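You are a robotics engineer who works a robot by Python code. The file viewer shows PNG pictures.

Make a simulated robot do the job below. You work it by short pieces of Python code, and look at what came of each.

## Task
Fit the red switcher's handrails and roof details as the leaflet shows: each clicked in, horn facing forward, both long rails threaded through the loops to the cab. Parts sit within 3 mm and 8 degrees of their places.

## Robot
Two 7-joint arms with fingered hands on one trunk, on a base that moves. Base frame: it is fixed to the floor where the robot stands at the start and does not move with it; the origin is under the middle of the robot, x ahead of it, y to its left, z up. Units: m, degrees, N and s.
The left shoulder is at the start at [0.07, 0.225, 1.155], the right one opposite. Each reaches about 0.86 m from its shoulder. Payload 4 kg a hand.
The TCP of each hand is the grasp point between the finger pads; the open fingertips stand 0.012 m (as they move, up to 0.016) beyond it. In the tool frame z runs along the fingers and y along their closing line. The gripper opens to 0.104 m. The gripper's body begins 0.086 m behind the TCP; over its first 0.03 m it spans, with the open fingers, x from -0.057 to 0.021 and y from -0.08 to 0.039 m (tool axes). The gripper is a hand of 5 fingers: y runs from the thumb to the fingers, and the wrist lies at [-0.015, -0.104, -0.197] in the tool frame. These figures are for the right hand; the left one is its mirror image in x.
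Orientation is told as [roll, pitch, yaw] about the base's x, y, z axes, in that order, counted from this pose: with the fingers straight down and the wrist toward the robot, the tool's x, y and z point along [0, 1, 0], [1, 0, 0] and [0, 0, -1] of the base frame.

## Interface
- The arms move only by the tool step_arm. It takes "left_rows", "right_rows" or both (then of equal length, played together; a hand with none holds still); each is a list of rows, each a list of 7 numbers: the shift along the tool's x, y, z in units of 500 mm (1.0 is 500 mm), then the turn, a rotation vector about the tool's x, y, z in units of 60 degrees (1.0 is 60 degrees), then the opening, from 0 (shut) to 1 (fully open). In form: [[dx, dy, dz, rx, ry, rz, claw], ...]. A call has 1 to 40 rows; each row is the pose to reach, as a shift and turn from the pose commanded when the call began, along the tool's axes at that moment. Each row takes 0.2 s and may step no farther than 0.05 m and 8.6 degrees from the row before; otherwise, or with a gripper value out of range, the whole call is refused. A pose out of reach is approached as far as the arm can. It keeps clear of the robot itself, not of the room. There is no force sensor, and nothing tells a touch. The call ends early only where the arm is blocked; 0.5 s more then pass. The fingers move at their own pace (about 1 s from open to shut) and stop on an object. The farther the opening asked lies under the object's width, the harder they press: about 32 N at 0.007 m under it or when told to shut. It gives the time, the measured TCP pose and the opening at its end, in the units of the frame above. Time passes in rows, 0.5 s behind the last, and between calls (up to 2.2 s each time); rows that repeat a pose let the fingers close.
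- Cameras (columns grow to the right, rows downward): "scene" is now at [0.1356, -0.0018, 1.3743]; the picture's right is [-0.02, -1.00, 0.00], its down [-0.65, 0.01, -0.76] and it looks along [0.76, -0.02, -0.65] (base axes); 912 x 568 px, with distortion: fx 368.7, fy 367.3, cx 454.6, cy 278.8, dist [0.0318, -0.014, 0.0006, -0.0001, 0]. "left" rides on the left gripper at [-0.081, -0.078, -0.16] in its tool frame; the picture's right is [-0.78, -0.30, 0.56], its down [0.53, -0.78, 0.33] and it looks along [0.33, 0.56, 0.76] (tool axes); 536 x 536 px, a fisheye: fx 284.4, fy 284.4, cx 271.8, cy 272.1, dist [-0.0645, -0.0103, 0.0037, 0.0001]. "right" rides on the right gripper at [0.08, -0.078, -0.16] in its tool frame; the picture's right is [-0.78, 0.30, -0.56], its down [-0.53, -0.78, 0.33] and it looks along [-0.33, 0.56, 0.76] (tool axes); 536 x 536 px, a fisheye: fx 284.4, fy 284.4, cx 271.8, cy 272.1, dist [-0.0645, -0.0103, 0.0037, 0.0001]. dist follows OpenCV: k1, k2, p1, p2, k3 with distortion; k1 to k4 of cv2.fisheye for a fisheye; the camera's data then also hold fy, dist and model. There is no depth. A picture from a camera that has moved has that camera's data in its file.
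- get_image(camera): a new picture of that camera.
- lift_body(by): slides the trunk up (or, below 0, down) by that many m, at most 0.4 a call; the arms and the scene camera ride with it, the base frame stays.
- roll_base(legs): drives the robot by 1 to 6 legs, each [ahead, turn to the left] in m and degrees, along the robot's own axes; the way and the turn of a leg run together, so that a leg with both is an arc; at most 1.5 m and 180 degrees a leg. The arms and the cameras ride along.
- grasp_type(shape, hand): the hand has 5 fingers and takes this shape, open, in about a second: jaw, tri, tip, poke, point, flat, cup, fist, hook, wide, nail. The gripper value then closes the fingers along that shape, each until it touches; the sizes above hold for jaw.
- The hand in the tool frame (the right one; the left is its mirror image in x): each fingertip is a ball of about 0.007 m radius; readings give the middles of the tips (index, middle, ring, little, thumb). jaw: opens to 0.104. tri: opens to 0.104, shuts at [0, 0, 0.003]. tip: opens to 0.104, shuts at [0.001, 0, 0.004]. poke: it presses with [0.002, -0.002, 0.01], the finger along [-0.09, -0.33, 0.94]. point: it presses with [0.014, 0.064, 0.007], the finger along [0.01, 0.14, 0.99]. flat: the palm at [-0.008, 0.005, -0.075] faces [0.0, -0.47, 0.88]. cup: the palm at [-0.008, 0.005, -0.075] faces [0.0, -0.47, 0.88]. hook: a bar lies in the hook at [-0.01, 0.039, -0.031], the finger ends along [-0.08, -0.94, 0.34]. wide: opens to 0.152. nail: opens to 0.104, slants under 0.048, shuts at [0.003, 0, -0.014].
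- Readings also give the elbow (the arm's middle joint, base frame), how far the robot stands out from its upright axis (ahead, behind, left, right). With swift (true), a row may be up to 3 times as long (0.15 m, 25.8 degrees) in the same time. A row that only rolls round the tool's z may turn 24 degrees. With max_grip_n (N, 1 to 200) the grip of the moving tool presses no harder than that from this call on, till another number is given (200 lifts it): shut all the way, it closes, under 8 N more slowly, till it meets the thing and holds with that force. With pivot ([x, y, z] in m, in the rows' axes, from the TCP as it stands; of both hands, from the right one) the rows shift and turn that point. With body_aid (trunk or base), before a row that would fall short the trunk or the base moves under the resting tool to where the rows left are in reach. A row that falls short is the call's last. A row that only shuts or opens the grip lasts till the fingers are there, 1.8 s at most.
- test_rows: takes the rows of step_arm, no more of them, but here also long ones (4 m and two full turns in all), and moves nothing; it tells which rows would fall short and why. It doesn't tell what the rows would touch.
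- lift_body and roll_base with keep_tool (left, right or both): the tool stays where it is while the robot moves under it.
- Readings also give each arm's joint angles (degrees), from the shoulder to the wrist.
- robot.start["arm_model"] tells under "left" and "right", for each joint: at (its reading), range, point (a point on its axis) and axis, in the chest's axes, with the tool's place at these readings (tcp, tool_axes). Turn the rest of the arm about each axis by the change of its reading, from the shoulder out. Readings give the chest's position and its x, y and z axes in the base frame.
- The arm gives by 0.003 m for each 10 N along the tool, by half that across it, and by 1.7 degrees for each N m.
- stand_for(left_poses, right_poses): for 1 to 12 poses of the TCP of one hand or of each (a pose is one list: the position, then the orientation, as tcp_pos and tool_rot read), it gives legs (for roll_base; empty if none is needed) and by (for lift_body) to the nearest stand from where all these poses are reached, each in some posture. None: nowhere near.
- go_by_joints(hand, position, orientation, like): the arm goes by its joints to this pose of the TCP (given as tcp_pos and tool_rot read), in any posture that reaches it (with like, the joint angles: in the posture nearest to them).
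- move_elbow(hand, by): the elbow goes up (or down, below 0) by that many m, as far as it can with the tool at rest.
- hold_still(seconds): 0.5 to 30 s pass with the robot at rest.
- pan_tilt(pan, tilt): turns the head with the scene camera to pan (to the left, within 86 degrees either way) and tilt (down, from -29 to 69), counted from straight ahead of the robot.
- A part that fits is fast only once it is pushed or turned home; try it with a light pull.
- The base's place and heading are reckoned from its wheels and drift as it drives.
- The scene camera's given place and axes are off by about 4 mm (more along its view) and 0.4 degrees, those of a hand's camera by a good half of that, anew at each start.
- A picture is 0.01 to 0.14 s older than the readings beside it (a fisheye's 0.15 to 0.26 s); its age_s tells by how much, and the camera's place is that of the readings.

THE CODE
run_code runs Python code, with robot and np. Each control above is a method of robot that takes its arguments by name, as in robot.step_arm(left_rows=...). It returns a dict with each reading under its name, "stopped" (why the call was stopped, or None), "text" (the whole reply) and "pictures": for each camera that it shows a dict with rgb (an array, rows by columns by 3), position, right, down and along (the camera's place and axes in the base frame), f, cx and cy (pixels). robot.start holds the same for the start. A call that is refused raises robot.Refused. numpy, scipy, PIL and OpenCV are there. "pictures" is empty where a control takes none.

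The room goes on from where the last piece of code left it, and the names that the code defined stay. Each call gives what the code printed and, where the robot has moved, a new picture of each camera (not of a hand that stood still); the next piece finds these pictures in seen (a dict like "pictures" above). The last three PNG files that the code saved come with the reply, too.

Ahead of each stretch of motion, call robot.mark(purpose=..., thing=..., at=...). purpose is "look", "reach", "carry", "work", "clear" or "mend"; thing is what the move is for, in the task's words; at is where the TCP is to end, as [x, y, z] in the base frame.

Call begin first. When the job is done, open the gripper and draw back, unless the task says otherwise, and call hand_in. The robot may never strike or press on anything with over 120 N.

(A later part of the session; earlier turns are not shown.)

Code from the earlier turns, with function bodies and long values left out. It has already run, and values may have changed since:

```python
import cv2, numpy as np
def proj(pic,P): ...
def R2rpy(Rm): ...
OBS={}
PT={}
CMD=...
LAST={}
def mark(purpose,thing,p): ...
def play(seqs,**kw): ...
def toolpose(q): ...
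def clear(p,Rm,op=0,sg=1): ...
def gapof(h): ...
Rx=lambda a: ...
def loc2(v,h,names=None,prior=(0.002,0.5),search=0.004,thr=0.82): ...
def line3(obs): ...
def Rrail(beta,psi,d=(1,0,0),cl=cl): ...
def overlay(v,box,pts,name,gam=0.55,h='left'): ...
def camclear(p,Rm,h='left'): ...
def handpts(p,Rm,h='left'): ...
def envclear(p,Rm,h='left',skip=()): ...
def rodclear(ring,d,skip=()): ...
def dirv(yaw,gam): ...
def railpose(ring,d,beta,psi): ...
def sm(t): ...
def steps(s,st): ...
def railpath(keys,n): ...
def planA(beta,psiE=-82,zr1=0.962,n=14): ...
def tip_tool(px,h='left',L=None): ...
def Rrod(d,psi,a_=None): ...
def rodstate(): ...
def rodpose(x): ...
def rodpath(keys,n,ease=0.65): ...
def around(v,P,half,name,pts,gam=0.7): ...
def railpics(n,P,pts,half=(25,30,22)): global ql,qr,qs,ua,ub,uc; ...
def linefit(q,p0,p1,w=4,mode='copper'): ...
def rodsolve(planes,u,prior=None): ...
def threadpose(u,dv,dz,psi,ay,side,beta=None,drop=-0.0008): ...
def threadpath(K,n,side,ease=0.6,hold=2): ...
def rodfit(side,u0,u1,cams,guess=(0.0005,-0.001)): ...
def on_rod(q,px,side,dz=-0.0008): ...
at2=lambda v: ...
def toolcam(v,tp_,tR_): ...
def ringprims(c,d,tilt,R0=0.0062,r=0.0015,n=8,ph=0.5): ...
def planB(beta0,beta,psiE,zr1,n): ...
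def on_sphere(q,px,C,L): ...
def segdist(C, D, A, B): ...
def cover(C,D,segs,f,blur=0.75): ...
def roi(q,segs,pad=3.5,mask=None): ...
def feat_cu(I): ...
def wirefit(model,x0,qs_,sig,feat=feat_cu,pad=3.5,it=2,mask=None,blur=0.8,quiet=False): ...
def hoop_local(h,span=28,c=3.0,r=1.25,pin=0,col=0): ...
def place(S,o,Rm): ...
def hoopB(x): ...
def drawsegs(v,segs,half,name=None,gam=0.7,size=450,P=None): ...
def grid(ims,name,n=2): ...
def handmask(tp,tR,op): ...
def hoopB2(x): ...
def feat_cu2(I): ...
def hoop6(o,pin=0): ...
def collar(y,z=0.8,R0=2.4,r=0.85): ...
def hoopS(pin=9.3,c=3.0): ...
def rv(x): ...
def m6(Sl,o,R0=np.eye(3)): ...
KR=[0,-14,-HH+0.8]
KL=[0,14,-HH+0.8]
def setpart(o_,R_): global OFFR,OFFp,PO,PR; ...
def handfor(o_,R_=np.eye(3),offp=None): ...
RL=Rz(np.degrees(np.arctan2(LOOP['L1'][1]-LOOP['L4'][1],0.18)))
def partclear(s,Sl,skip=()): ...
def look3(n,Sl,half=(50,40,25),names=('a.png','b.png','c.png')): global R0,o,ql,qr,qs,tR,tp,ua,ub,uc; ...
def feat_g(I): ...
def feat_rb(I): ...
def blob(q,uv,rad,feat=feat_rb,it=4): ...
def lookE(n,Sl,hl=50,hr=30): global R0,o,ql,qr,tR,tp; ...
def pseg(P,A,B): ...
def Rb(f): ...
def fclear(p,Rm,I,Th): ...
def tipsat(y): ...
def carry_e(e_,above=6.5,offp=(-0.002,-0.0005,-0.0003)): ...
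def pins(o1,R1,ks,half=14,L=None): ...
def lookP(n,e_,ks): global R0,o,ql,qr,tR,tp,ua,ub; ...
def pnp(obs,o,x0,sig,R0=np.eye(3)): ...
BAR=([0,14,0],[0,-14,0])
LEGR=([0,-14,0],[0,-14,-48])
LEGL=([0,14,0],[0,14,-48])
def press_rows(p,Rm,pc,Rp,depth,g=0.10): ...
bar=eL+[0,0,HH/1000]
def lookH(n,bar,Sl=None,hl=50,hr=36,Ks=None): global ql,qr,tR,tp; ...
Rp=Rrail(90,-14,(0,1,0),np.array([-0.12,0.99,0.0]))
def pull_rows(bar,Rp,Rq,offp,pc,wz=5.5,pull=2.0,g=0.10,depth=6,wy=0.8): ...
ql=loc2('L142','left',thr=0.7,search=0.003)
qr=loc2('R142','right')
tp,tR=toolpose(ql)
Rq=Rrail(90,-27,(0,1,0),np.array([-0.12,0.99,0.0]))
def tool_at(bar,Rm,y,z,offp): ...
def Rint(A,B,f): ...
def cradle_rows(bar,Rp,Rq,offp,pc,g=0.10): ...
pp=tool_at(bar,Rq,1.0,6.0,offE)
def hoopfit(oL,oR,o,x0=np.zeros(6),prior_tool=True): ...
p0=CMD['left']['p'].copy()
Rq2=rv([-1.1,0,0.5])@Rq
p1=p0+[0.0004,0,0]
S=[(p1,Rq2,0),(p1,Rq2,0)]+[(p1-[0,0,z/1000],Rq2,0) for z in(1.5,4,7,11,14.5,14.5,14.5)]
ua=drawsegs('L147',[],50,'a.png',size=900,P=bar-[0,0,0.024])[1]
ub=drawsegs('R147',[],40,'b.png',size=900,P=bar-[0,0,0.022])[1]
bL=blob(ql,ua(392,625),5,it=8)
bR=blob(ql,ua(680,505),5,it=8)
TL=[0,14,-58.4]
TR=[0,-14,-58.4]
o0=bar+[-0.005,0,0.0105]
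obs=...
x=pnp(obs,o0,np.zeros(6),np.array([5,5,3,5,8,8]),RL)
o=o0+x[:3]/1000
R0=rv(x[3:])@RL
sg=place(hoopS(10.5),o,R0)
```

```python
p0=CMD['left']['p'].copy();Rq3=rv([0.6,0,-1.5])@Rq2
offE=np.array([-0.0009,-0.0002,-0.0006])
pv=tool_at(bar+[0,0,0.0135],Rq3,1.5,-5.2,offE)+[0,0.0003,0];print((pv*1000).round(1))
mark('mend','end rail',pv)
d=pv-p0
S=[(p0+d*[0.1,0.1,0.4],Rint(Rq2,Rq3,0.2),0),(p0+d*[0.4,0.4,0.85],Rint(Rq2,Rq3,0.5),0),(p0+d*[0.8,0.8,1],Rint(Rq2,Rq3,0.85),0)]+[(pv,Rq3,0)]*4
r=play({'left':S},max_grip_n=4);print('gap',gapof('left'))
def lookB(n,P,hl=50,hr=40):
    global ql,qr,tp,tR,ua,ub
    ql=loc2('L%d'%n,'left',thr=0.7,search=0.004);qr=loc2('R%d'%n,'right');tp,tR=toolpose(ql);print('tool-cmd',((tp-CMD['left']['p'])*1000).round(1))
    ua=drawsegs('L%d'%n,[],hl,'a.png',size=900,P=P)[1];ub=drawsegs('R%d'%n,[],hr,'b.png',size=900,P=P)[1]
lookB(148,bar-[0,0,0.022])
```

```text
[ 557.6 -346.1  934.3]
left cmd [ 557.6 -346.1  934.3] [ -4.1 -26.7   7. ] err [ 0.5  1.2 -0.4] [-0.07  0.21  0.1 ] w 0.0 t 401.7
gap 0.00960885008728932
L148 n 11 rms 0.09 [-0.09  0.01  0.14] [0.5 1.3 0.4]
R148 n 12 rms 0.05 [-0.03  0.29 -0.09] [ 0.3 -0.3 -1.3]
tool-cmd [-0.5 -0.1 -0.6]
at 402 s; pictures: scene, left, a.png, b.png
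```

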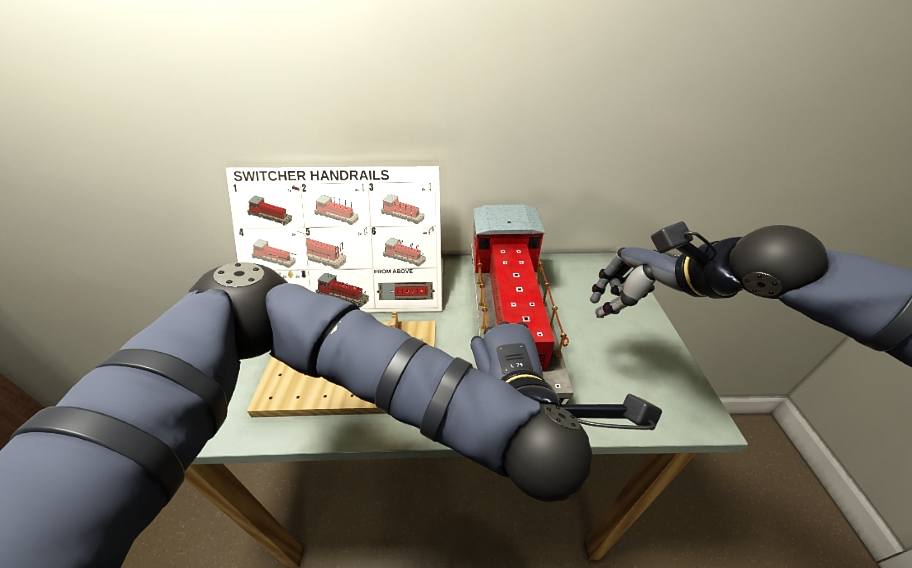

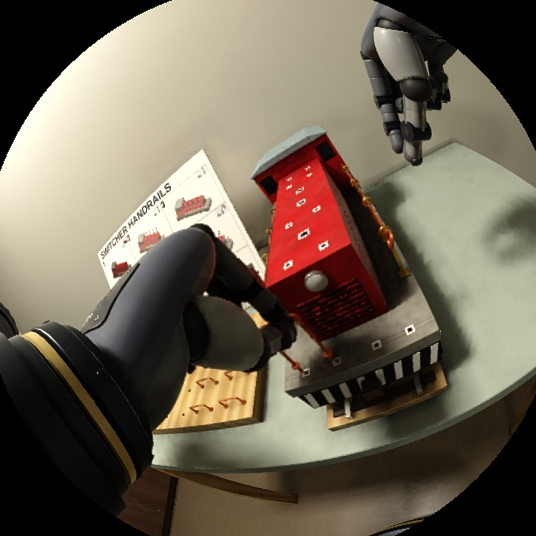

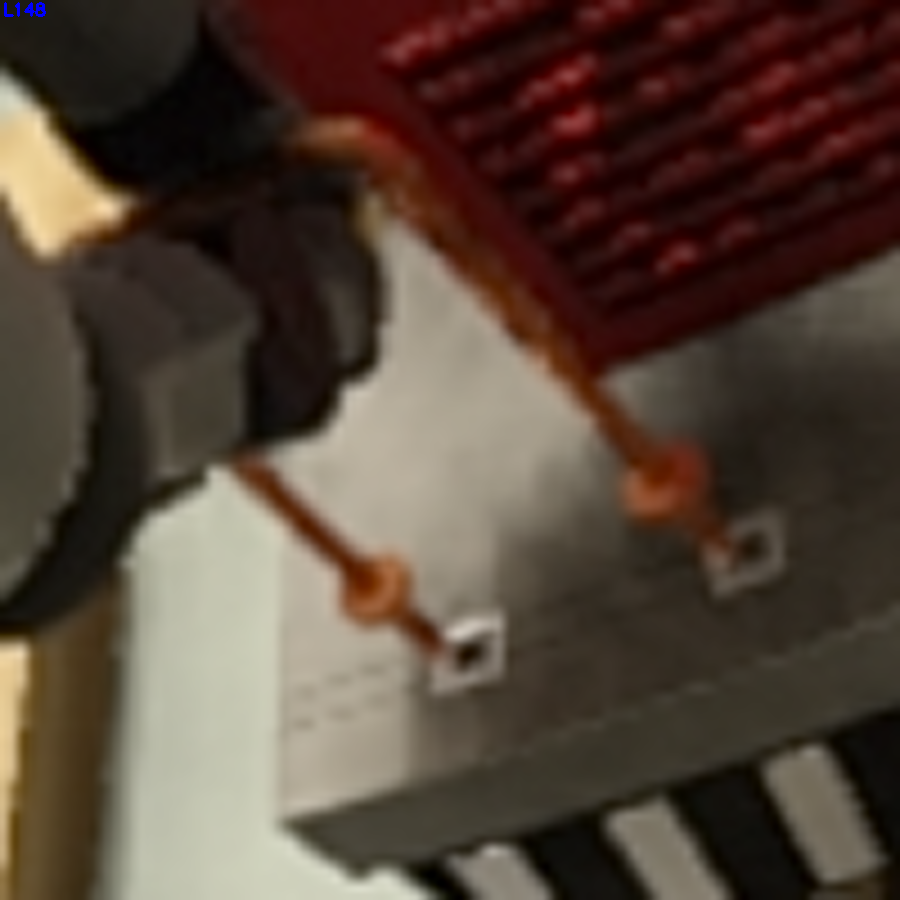

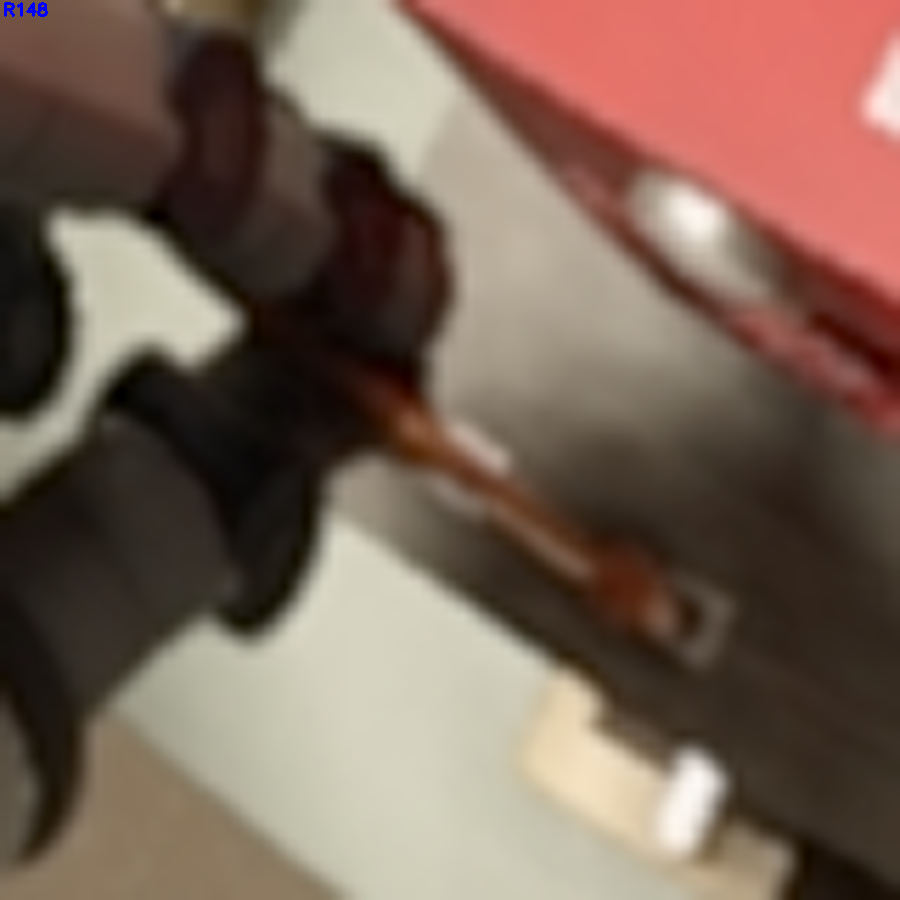

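```python
bL=blob(ql,ua(375,590),5,it=8);bR=blob(ql,ua(665,485),5,it=8);cR=blob(qr,ub(628,585),4.5,it=8)
o0=bar+[0,0,0.0125]
obs=[(ql,KL,bL,0.3),(ql,KR,bR,0.3),(ql,LEGL,ua(250,470),0.3),(ql,LEGR,ua(500,290),0.3),(ql,BAR,ua(110,232),0.4),(ql,BAR,ua(320,135),0.4),(ql,TL,ua(440,647),0.5),(ql,TR,ua(725,552),0.7),
(qr,BAR,ub(380,400),0.4),(qr,LEGR,ub(530,517),0.4),(qr,KR,cR,0.4),(qr,TR,ub(667,620),0.7)]
x=pnp(obs,o0,np.zeros(6),np.array([5,5,3,5,8,8]),RL);o=o0+x[:3]/1000;R0=rv(x[3:])@RL
pins(o,R0,['e1','e2']);print('bar',((o-bar)*1000).round(1),'in tool',(tR.T@(o-tp)*1000).round(1),'dir',(tR.T@R0[:,1]).round(3))
sg=place(hoopS(10.5),o,R0);drawsegs('L148',sg,50,'a.png',size=900);drawsegs('R148',sg,40,'b.png',size=600)
```

```text
pnp [-0.33 -0.17  2.73  0.26  1.91  0.26] sd [0.37 0.37 0.34 0.44 0.39 0.62] res [ 0.3 -0.1 -1.2 -0.9  0.3  0.1 -0.5 -1.2 -0.3  0.2 -0.5 -1.2  1.6 -0.4 -0.1  2.1 -1.1  0.7]
e1 [-2.36  0.09  4.83] e2 [-2.23  0.09  4.7 ] rot [0.26 1.91 0.14]
bar [-0.3 -0.2 15.2] in tool [-1.4  1.5 -7. ] dir [ 0.994  0.109 -0.022]
at 402 s; pictures: a.png, b.png
```

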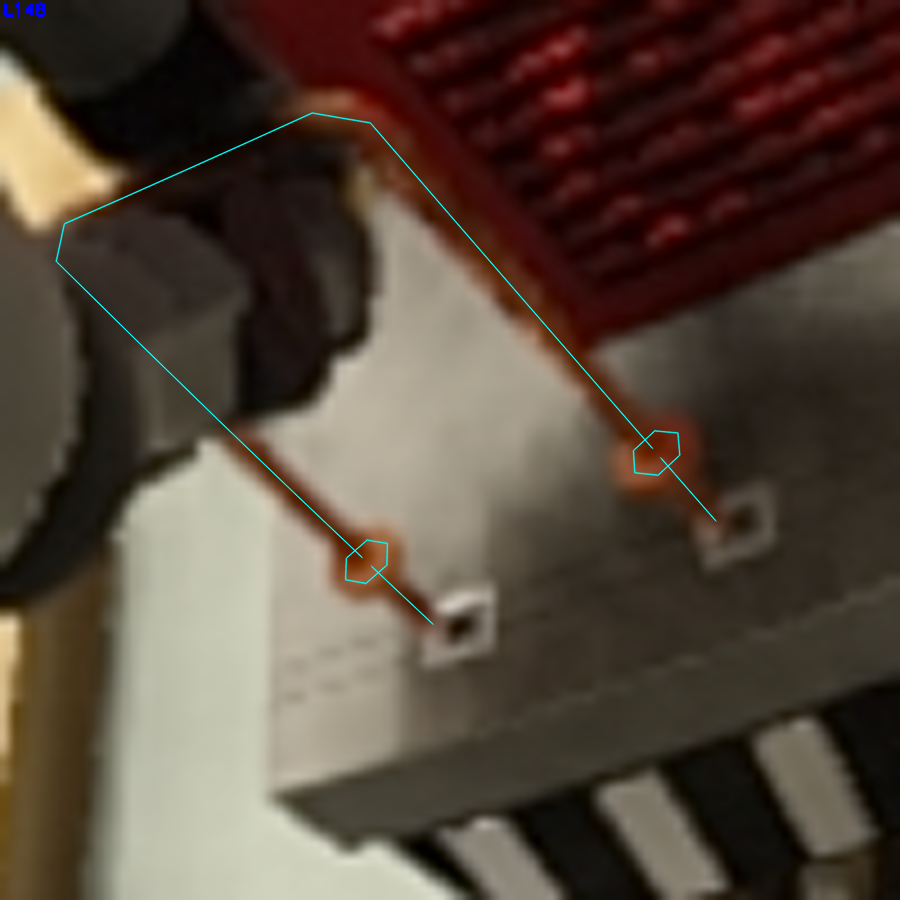

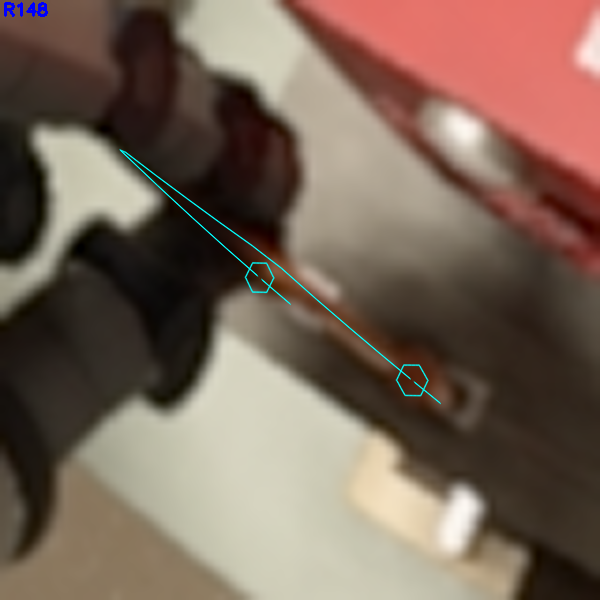

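```python
lookB(149,bar-[0,0,0.022])
```

```text
L149 n 11 rms 0.09 [-0.09  0.01  0.14] [0.5 1.3 0.4]
R149 n 12 rms 0.05 [-0.03  0.29 -0.09] [ 0.3 -0.3 -1.3]
tool-cmd [-0.5 -0.1 -0.6]
at 402 s; pictures: a.png, b.png
```

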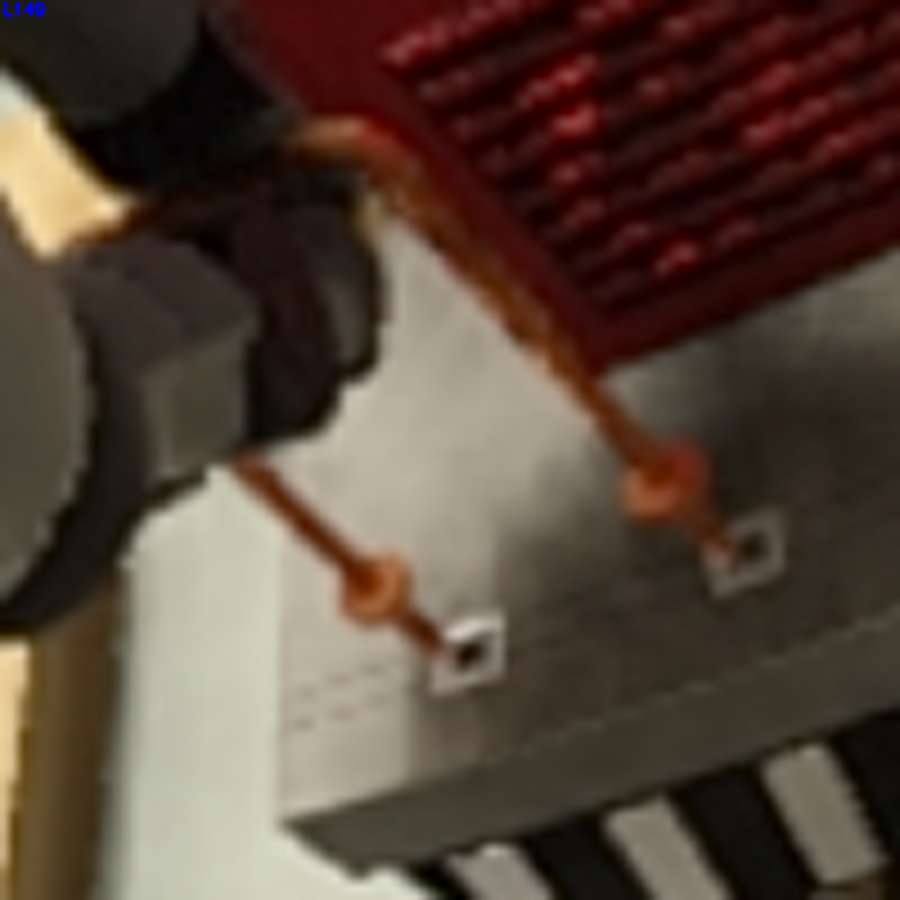

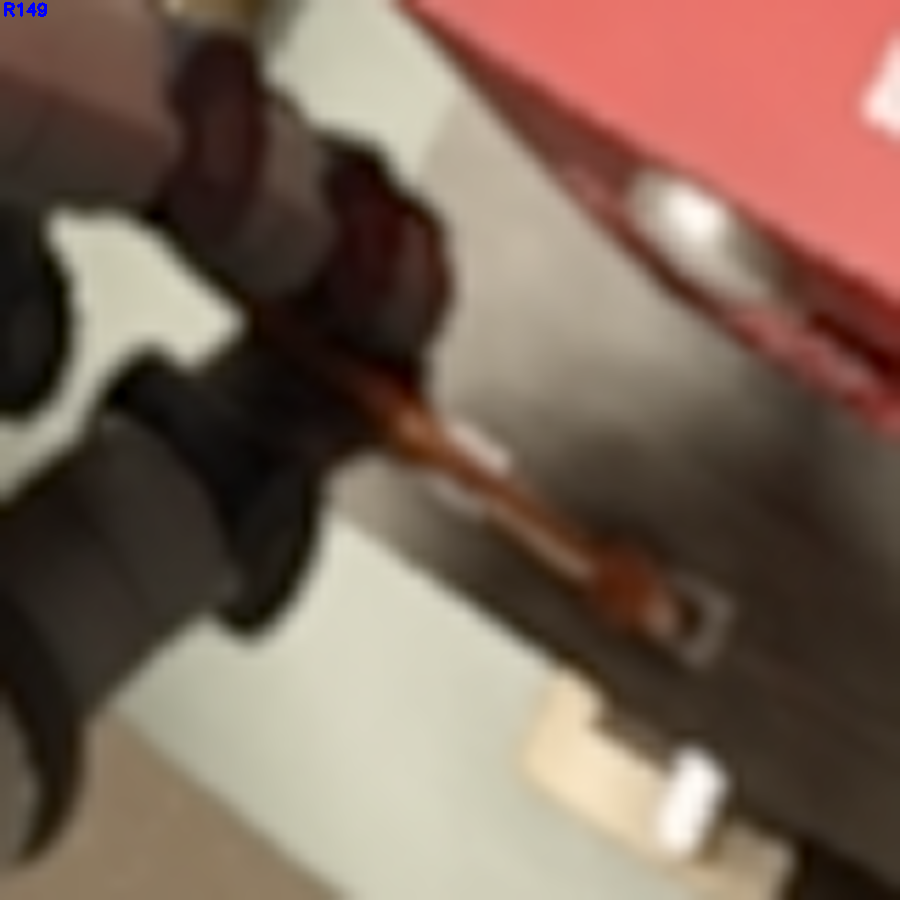

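```python
obs=[(ql,KL,bL,0.3),(ql,KR,bR,0.3),(ql,LEGL,ua(250,470),0.5),(ql,LEGR,ua(500,290),0.5),(ql,BAR,ua(110,232),0.7),(ql,BAR,ua(320,135),0.7),(ql,TL,ua(440,647),0.5),(ql,TR,ua(725,552),0.7),
(qr,LEGR,ub(530,517),0.3),(qr,LEGR,ub(470,472),0.3),(qr,KR,cR,0.25),(qr,KL,ub(412,432),0.6)]
x=pnp(obs,o0,np.zeros(6),np.array([5,5,3,5,8,8]),RL);o=o0+x[:3]/1000;R0=rv(x[3:])@RL
pins(o,R0,['e1','e2']);print('bar',((o-bar)*1000).round(1),'in tool',(tR.T@(o-tp)*1000).round(1),'dir',(tR.T@R0[:,1]).round(3))
sg=place(hoopS(10.5),o,R0);drawsegs('L148',sg,50,'a.png',size=900);drawsegs('R148',sg,30,'b.png',size=900)
for v,q in(('L',ql),('R',qr)):
    print(v,{k:(np.round(OBS[v+'149'][k]-proj(q,PT[k])[0],2) if k in OBS[v+'149'] else None) for k in('e3','e4')} if isinstance(OBS.get(v+'149'),dict) else type(OBS))
```

```text
pnp [-0.18  0.11  2.2   0.25  1.59 -0.24] sd [0.42 0.51 0.35 0.59 0.55 0.69] res [ 0.6 -0.5 -1.3 -0.3  0.3 -0.5 -0.9 -1.5 -0.2 -0.2 -0.6 -1.   0.1  1.5  0.1  2.4 -3.   0.3]
e1 [-1.75  0.37  4.28] e2 [-1.87  0.37  4.16] rot [ 0.25  1.59 -0.36]
bar [-0.2  0.1 14.7] in tool [-1.1  1.5 -6.5] dir [ 0.993  0.117 -0.018]
L <class 'dict'>
R <class 'dict'>
at 402 s; pictures: a.png, b.png
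```

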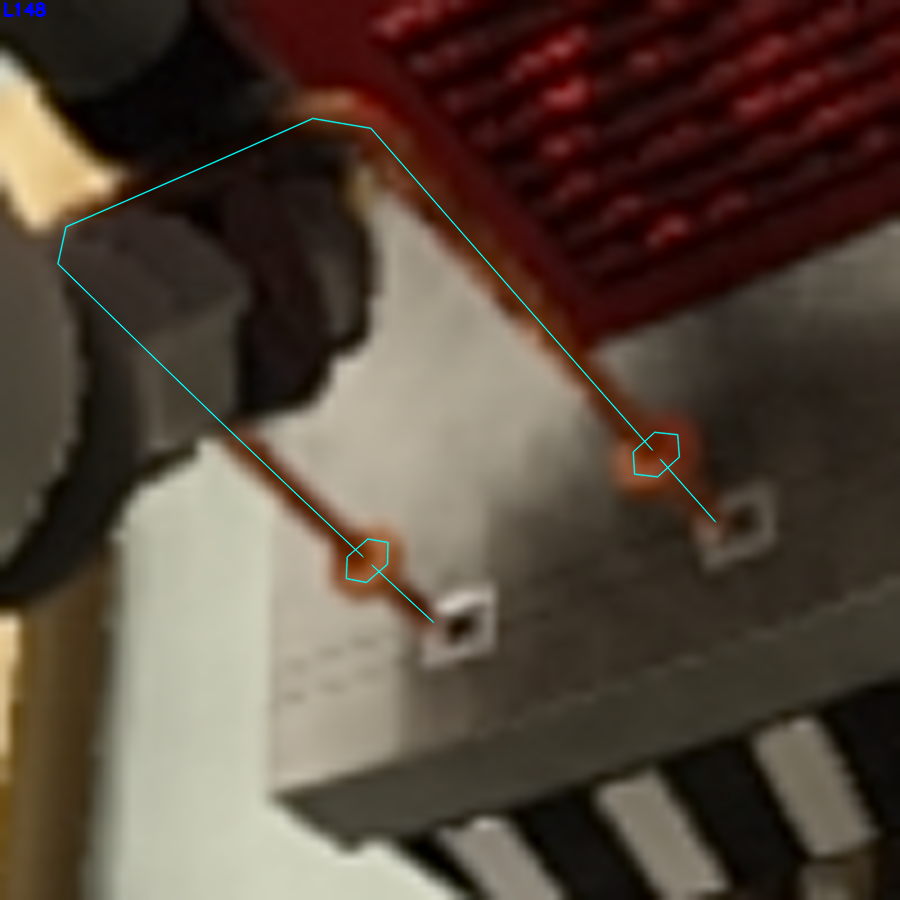

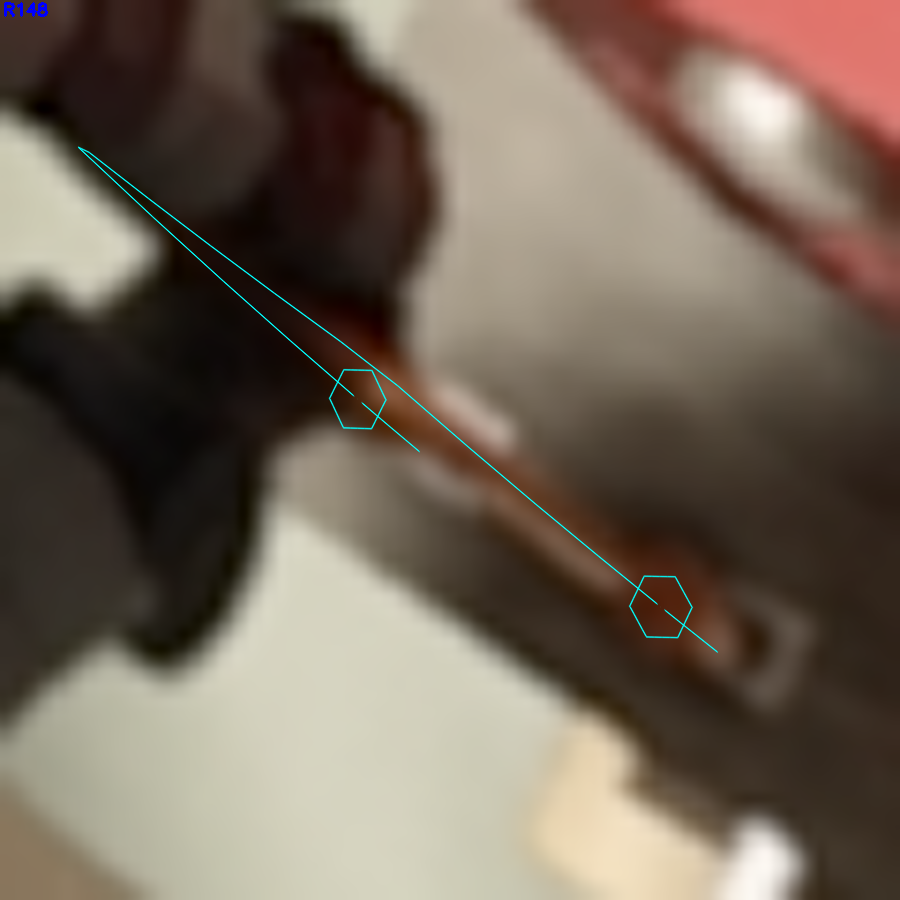

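```python
p0=CMD['left']['p'].copy();p1=p0+[0.0017,-0.0003,0]
mark('mend','end rail',p1-[0,0,0.009])
S=[(p1-[0,0,z/1000],Rq3,0) for z in(0.5,1.5,3,5,7,9,9,9)]
r=play({'left':S},max_grip_n=4);print('gap',gapof('left'));lookB(150,bar-[0,0,0.026])
```

```text
left cmd [ 559.3 -346.4  925.3] [ -4.1 -26.7   7. ] err [-1.3 -0.2 -1.4] [-0.07  0.21  0.1 ] w 0.0 t 403.4
gap 0.00960885008728932
L150 n 10 rms 0.07 [-0.05  0.08  0.1 ] [1.  0.4 0.9]
R150 n 12 rms 0.04 [-0.03  0.3  -0.09] [ 0.3 -0.2 -1.3]
tool-cmd [-1.2 -0.5 -1.2]
at 403 s; pictures: scene, left, a.png, b.png
```

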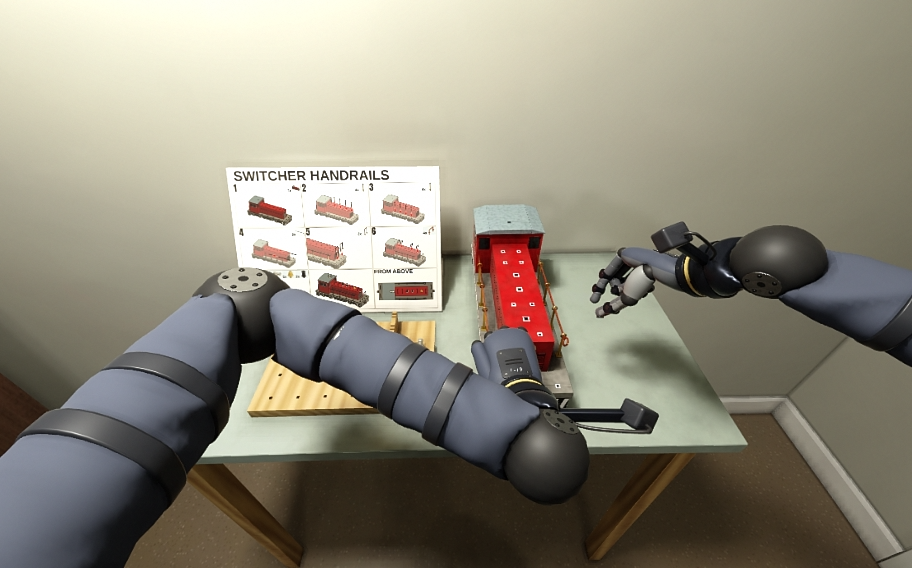

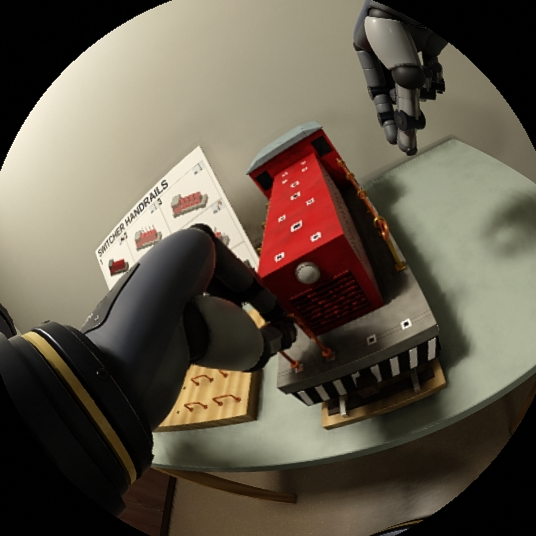

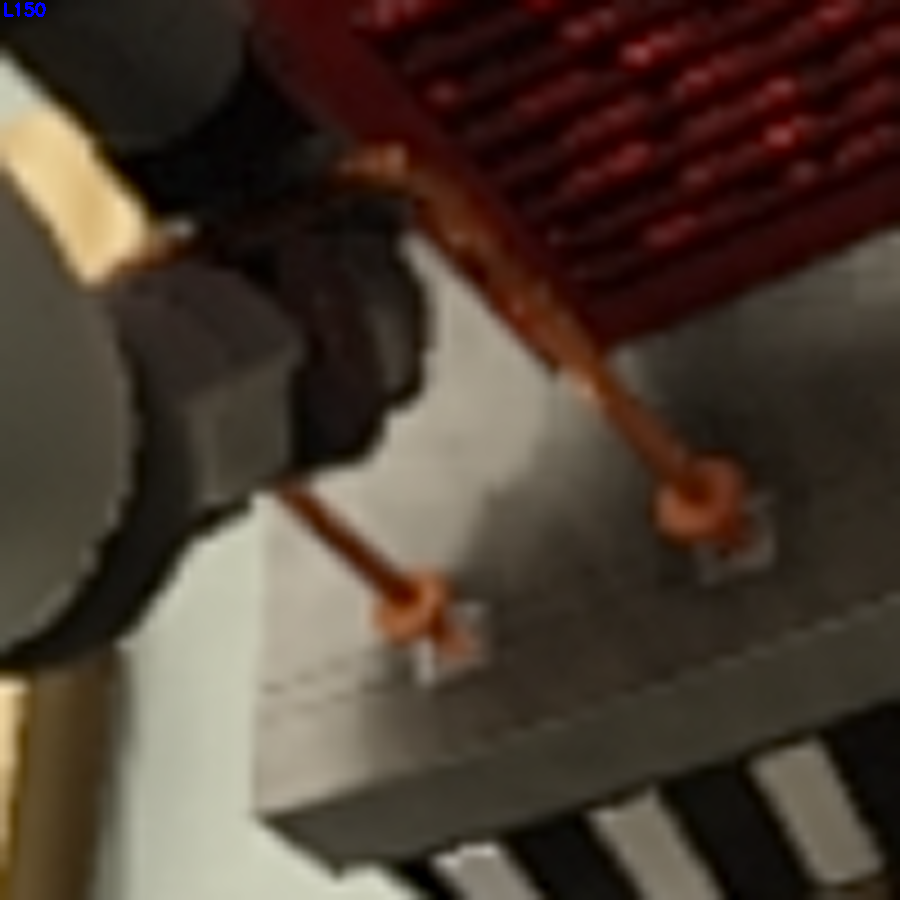

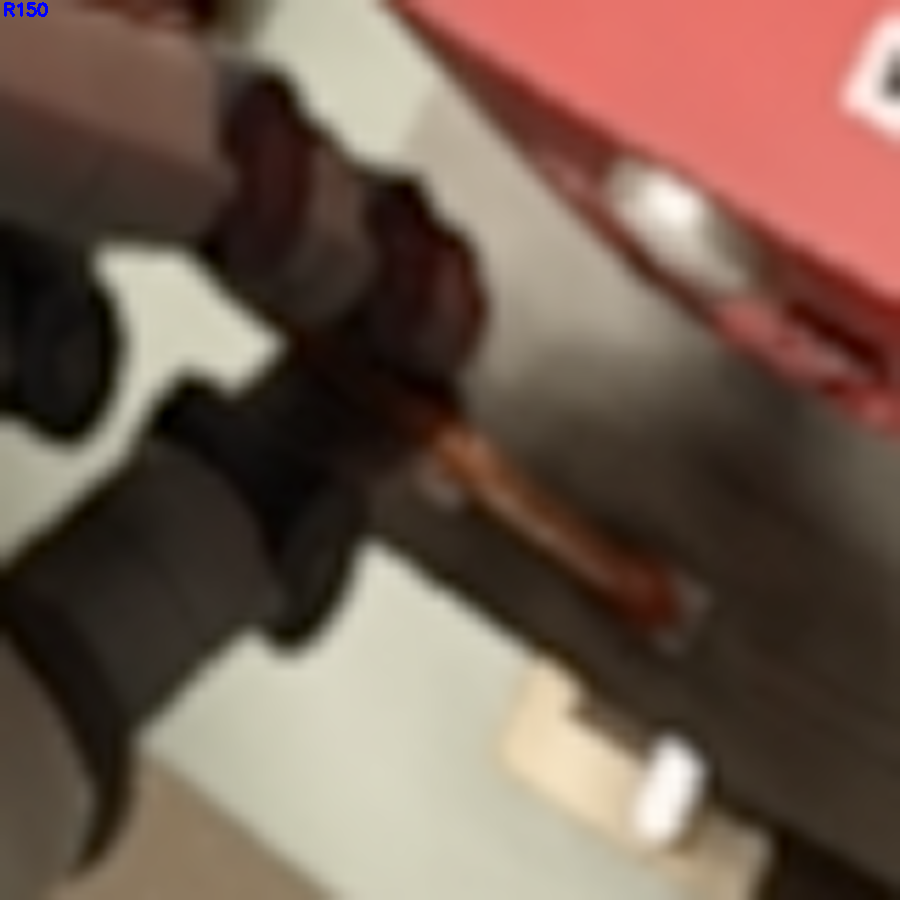

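```python
p0=CMD['left']['p'].copy();offE=np.array([-0.0010,-0.0004,-0.0004])
p1=p0+[-0.0010,0.0003,-0.0045]
print(envclear(p1,Rq3),clear(p1,Rq3,0.10,-1))
pcL=tool_at(bar+[0,0.0095,0],Rp,1.2,11.5,offE);up=pcL+[0,0,0.004]
R1_,R2_=Rint(Rq3,Rp,0.25),Rint(Rq3,Rp,0.65)
A=[((p0+p1)/2,Rq3,0),(p1,Rq3,0),(p1,Rq3,0.10),(p1,Rq3,0.10),(tool_at(bar,Rq3,1.5,-1,offE),Rq3,0.10),(tool_at(bar+[0,0.002,0],R1_,1.3,6,offE),R1_,0.10),(tool_at(bar+[0,0.006,0],R2_,1.2,13,offE),R2_,0.10),(up,Rp,0.10),(up,Rp,0),(up,Rp,0)]
for p,Rm,g in A: print((p*1000).round(1),g,clear(p,Rm,g,-1)['hood'],envclear(p,Rm)['stL'])
dep=np.array([0.0009,0,-0.0095])
B=[(pcL+[0,0,0.002],Rp,0),(pcL-[0,0,0.0005],Rp,0)]+[(pcL+dep*f,Rp,0) for f in(0.4,0.75,1,1,1)]
mark('work','end rail',pcL+dep)
r=play({'left':A+B},max_grip_n=5);print('gap',gapof('left'),LAST['left_fingertips']);lookH(151,bar)
```

```text
{'cab': 253, 'roof': 250, 'roof2': 250, 'hood': 4, 'table': 109, 'deck': 30, 'stL': 24, 'stR': 78, 'board': 142, 'parts': 139, 'hoops': 307, 'lamp': 13} {'cab': 253.4, 'roof': 249.6, 'roof2': 249.6, 'hood': 4.4}
[ 558.8 -346.3  923.1] 0 4.0 24
[ 558.3 -346.1  920.8] 0 4.5 24
[ 558.3 -346.1  920.8] 0.1 4.4 24
[ 558.3 -346.1  920.8] 0.1 4.4 24
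[ 555.8 -346.2  924.4] 0.1 6.9 27
[ 553.1 -344.   930.9] 0.1 8.5 28
[ 551.4 -340.   937.8] 0.1 9.5 29
[ 552.7 -336.6  940.8] 0.1 8.6 27
[ 552.7 -336.6  940.8] 0 8.7 27
[ 552.7 -336.6  940.8] 0 8.7 27
left cmd [ 553.6 -336.6  927.3] [ -1.7 -13.9   7.1] err [-1.2  0.6  7. ] [-0.3  -0.64 -0.2 ] w 0.0 t 407.9
gap 0.007966178506661774 [[-0.0023, 0.004, 0.0044], [0.0088, -0.0031, -0.0566], [0.0246, -0.0055, -0.0639], [0.0357, -0.0062, -0.0686], [-0.0002, -0.0033, 0.002]]
L151 n 12 rms 0.04 [-0.08  0.02  0.03] [0.6 0.9 0.8]
R151 n 12 rms 0.07 [0.06 0.04 0.01] [-0.7  0.3 -2.1]
tool-cmd [-1.3 -1.1  7.4] seat in tool [-9.5 -0.1  9.7]
collar up mm 1.24 side px -0.12
collar up mm 1.68 side px -0.0
at 408 s; pictures: scene, left, a.png, b.png
```

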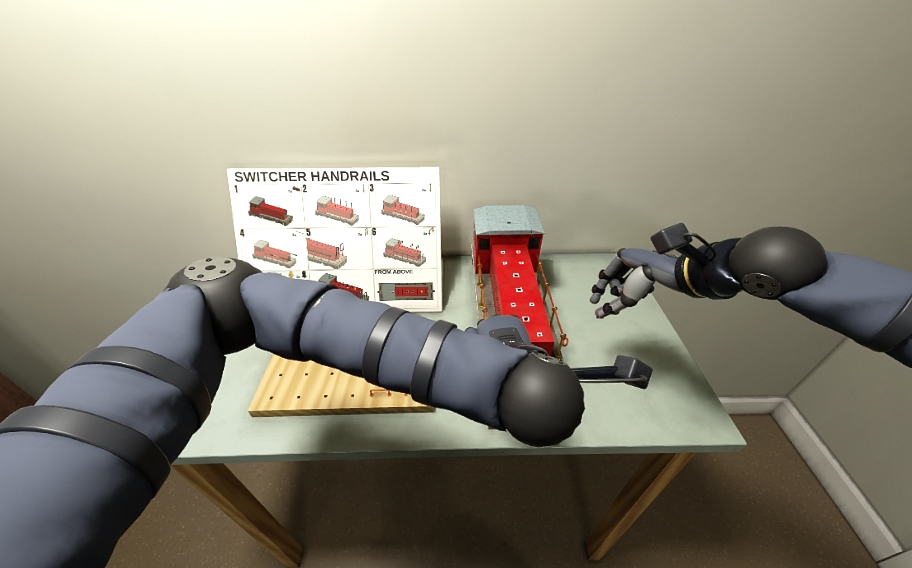

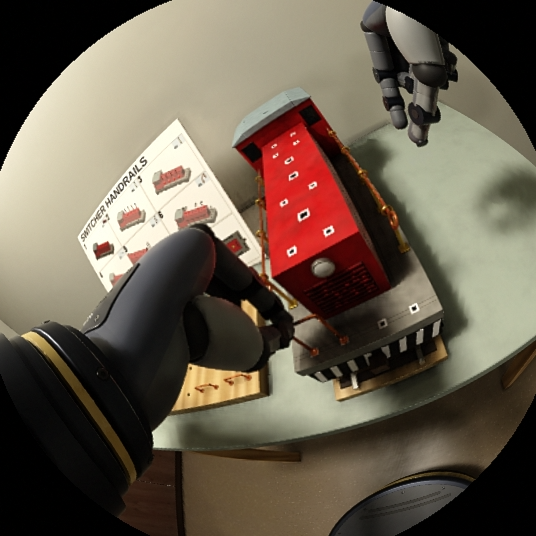

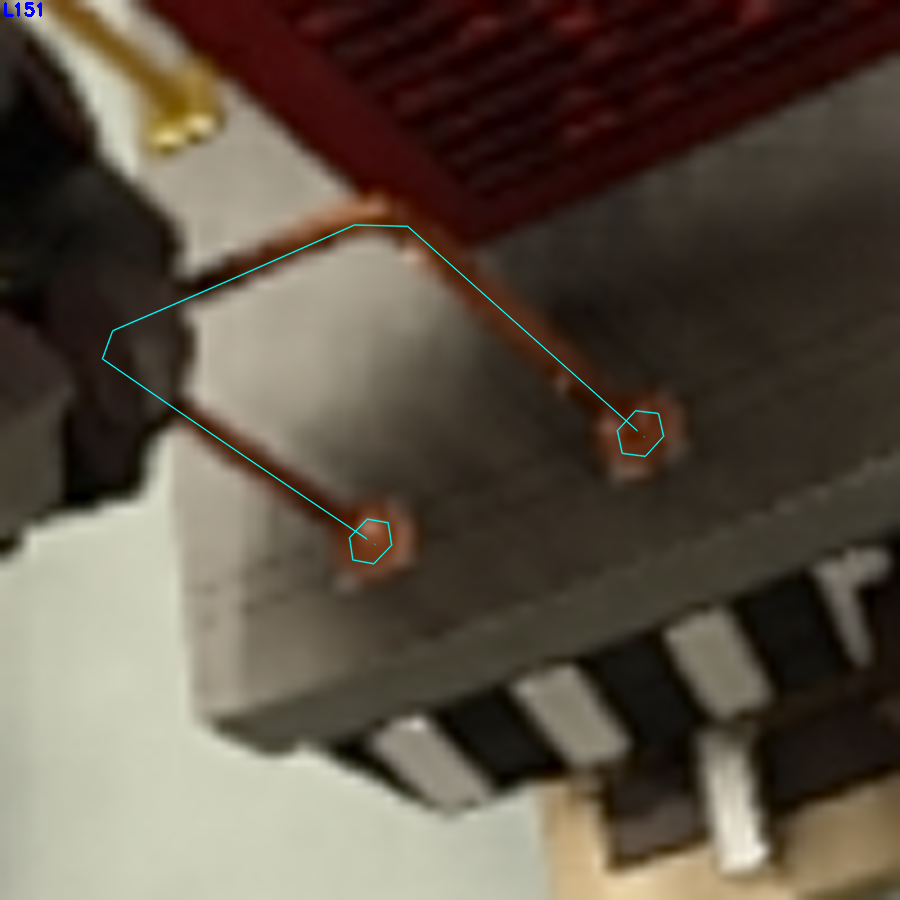

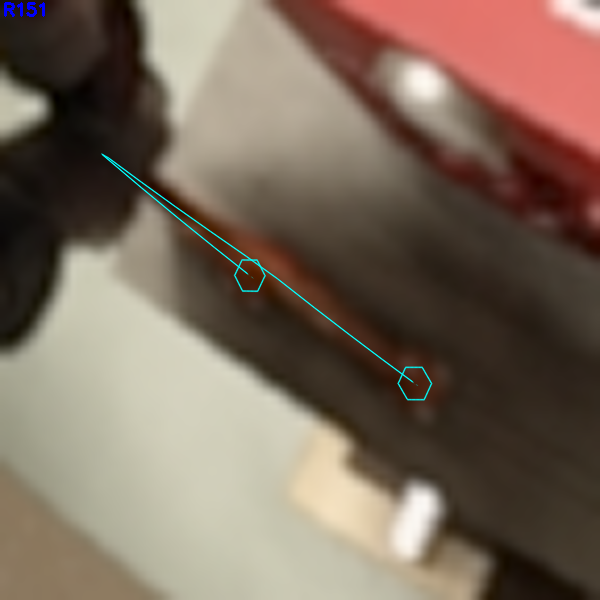

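```python
pcR=tool_at(bar+[0,-0.008,0],Rp,1.2,11.5,offE);p0=CMD['left']['p'].copy()
dep2=np.array([0.0006,0,-0.0115])
S=[((p0+pcL)/2,Rp,0),(pcL+[0,0,0.001],Rp,0),(pcL+[0,-0.003,0.0035],Rp,0),((pcL+pcR)/2+[0,0,0.004],Rp,0),(pcR+[0,0,0.0035],Rp,0),(pcR+[0,0,0.002],Rp,0),(pcR-[0,0,0.0005],Rp,0)]+[(pcR+dep2*f,Rp,0) for f in(0.4,0.75,1,1,1)]
mark('work','end rail',pcR+dep2)
r=play({'left':S},max_grip_n=5);print('gap',gapof('left'),LAST['left_fingertips']);lookH(152,bar)
```

```text
left cmd [ 553.3 -354.1  925.3] [ -1.7 -13.9   7.1] err [-1.3  1.1  8.4] [-0.39 -0.66 -0.02] w 0.0 t 410.4
gap 0.006750555532695069 [[-0.0011, 0.0051, 0.0042], [0.0081, -0.0022, -0.0574], [0.0246, -0.0055, -0.0639], [0.0357, -0.0062, -0.0686], [0.0002, -0.0007, 0.001]]
L152 n 13 rms 0.08 [-0.14 -0.02  0.15] [ 1.  -0.2  0.5]
R152 n 12 rms 0.05 [ 0.01  0.05 -0.04] [-0.2  0.6 -2. ]
tool-cmd [-1.7 -0.7  9. ] seat in tool [7.4 2.7 9.4]
collar up mm 1.66 side px -0.24
collar up mm 1.19 side px -0.04
at 410 s; pictures: scene, left, a.png, b.png
```

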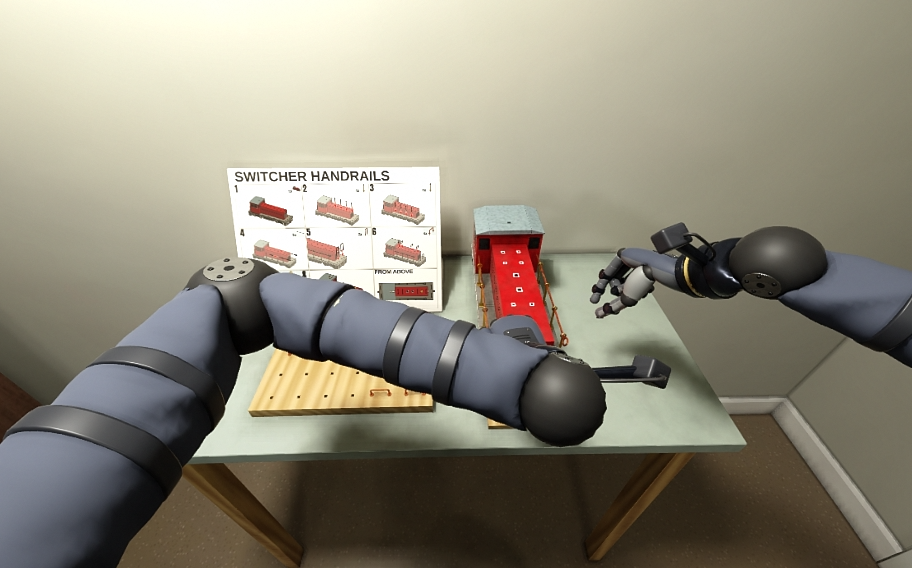

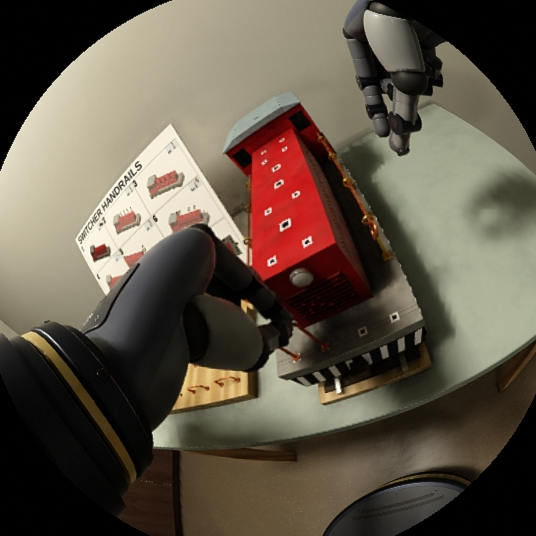

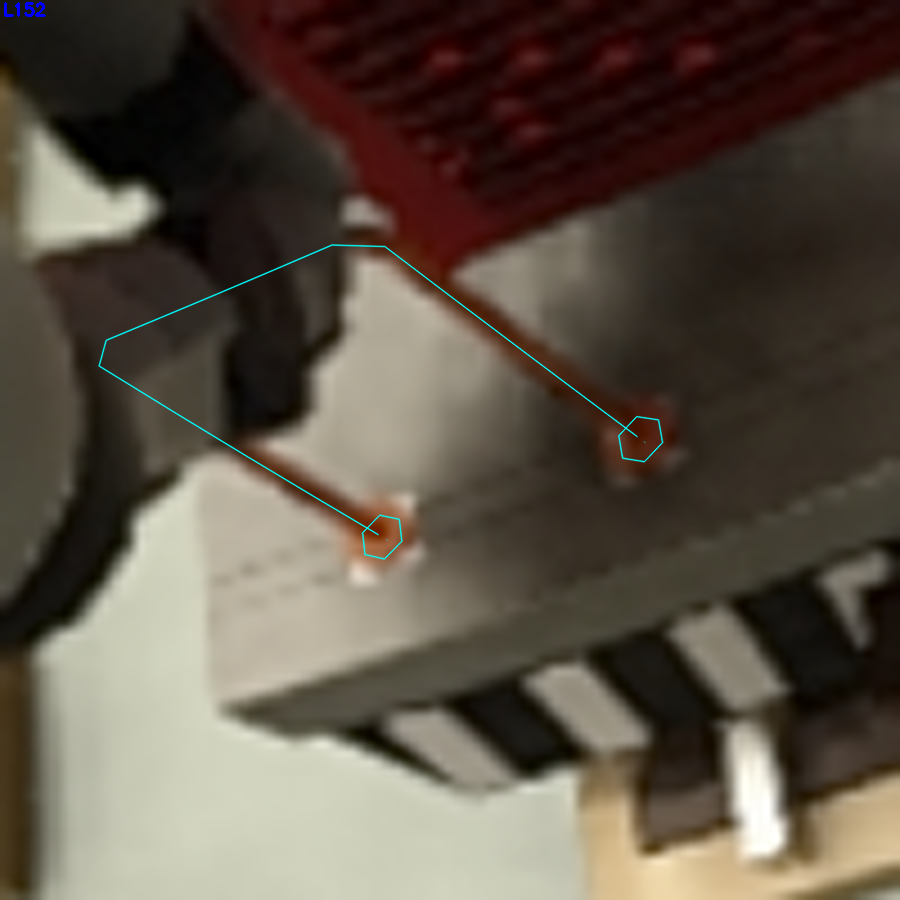

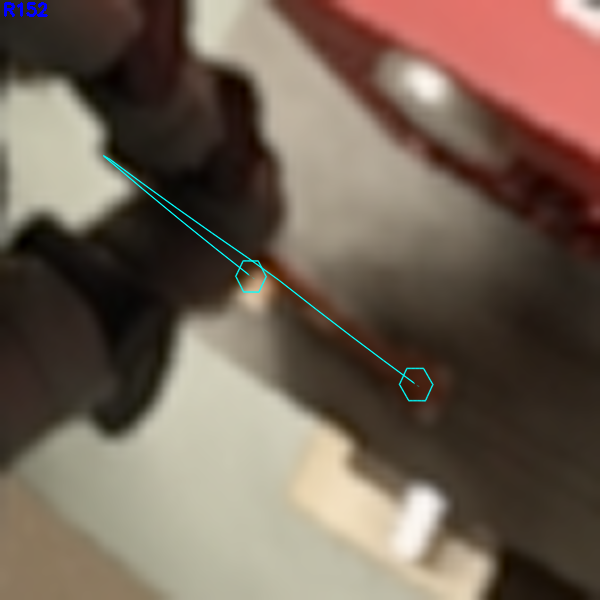

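```python
p0=CMD['left']['p'].copy();Rt_=Rrail(90,-18,(0,1,0),[-0.12,0.998,0.02]);print(R2rpy(Rt_))
pp=tool_at(bar,Rt_,1.2,7.3,offE);print(clear(pp,Rt_,0.1,-1))
S=[((p0+pcR)/2,Rp,0),(pcR+[0,0,0.001],Rp,0),(pcR+[0,0.001,0.003],Rp,0.09),((pcR+pp)/2+[0,0,0.003],Rint(Rp,Rt_,0.6),0.09),(pp,Rt_,0.09),(pp,Rt_,0.09),(pp,Rt_,0.09)]
mark('work','end rail',pp)
r=play({'left':S},max_grip_n=3);print('gap',gapof('left'),LAST['left_fingertips']);lookH(153,bar)
```

```text
Traceback (most recent call last):
  File "code251", line 1, in <module>
    p0=CMD['left']['p'].copy();Rt_=Rrail(90,-18,(0,1,0),[-0.12,0.998,0.02]);print(R2rpy(Rt_))
                                   ~~~~~^^^^^^^^^^^^^^^^^^^^^^^^^^^^^^^^^^^
  File "code108", line 6, in Rrail
    a=np.array([np.sin(np.radians(beta)),0,np.cos(np.radians(beta))]);a-=cl*(cl@a);a/=np.linalg.norm(a);T=np.stack([a,cl,np.cross(a,cl)],1)
                                                                         ~~^^~~~~~
TypeError: can't multiply sequence by non-int of type 'numpy.float64'
at 410 s; pictures: none, as the robot has not moved
```

```python
p0=CMD['left']['p'].copy();Rt_=Rint(Rp,Rq,0.4);print(R2rpy(Rt_))
pp=tool_at(bar,Rt_,1.2,7.3,offE);print(clear(pp,Rt_,0.1,-1))
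S=[((p0+pcR)/2,Rp,0),(pcR+[0,0,0.001],Rp,0),(pcR+[0,0.001,0.003],Rp,0.09),((pcR+pp)/2+[0,0,0.003],Rint(Rp,Rt_,0.6),0.09),(pp,Rt_,0.09),(pp,Rt_,0.09),(pp,Rt_,0.09)]
mark('work','end rail',pp)
r=play({'left':S},max_grip_n=3);print('gap',gapof('left'),LAST['left_fingertips']);lookH(153,bar)
```

```text
[ -2.3929 -19.0559   7.2938]
{'cab': 253.1, 'roof': 249.0, 'roof2': 249.0, 'hood': 6.8}
left cmd [ 553.1 -346.1  932.4] [ -2.4 -19.1   7.3] err [-0.3 -0.5 -0.1] [-0.11  0.04 -0.03] w 0.0096 t 411.9
gap 0.024116799124261908 [[-0.0005, 0.011, 0.0042], [0.0074, -0.0044, -0.0467], [0.026, -0.0072, -0.0545], [0.0365, -0.0077, -0.0617], [-0.0005, -0.0131, 0.0033]]
L153 n 13 rms 0.08 [-0.13  0.17  0.17] [-0.  1.  0.]
R153 n 13 rms 0.05 [0.04 0.05 0.02] [-0.6 -0.4 -2.5]
tool-cmd [-1.2 -0.6 -0.6] seat in tool [-0.6  1.6  7.2]
collar up mm 0.79 side px -0.14
collar up mm 1.48 side px -0.0
at 412 s; pictures: scene, left, a.png, b.png
```

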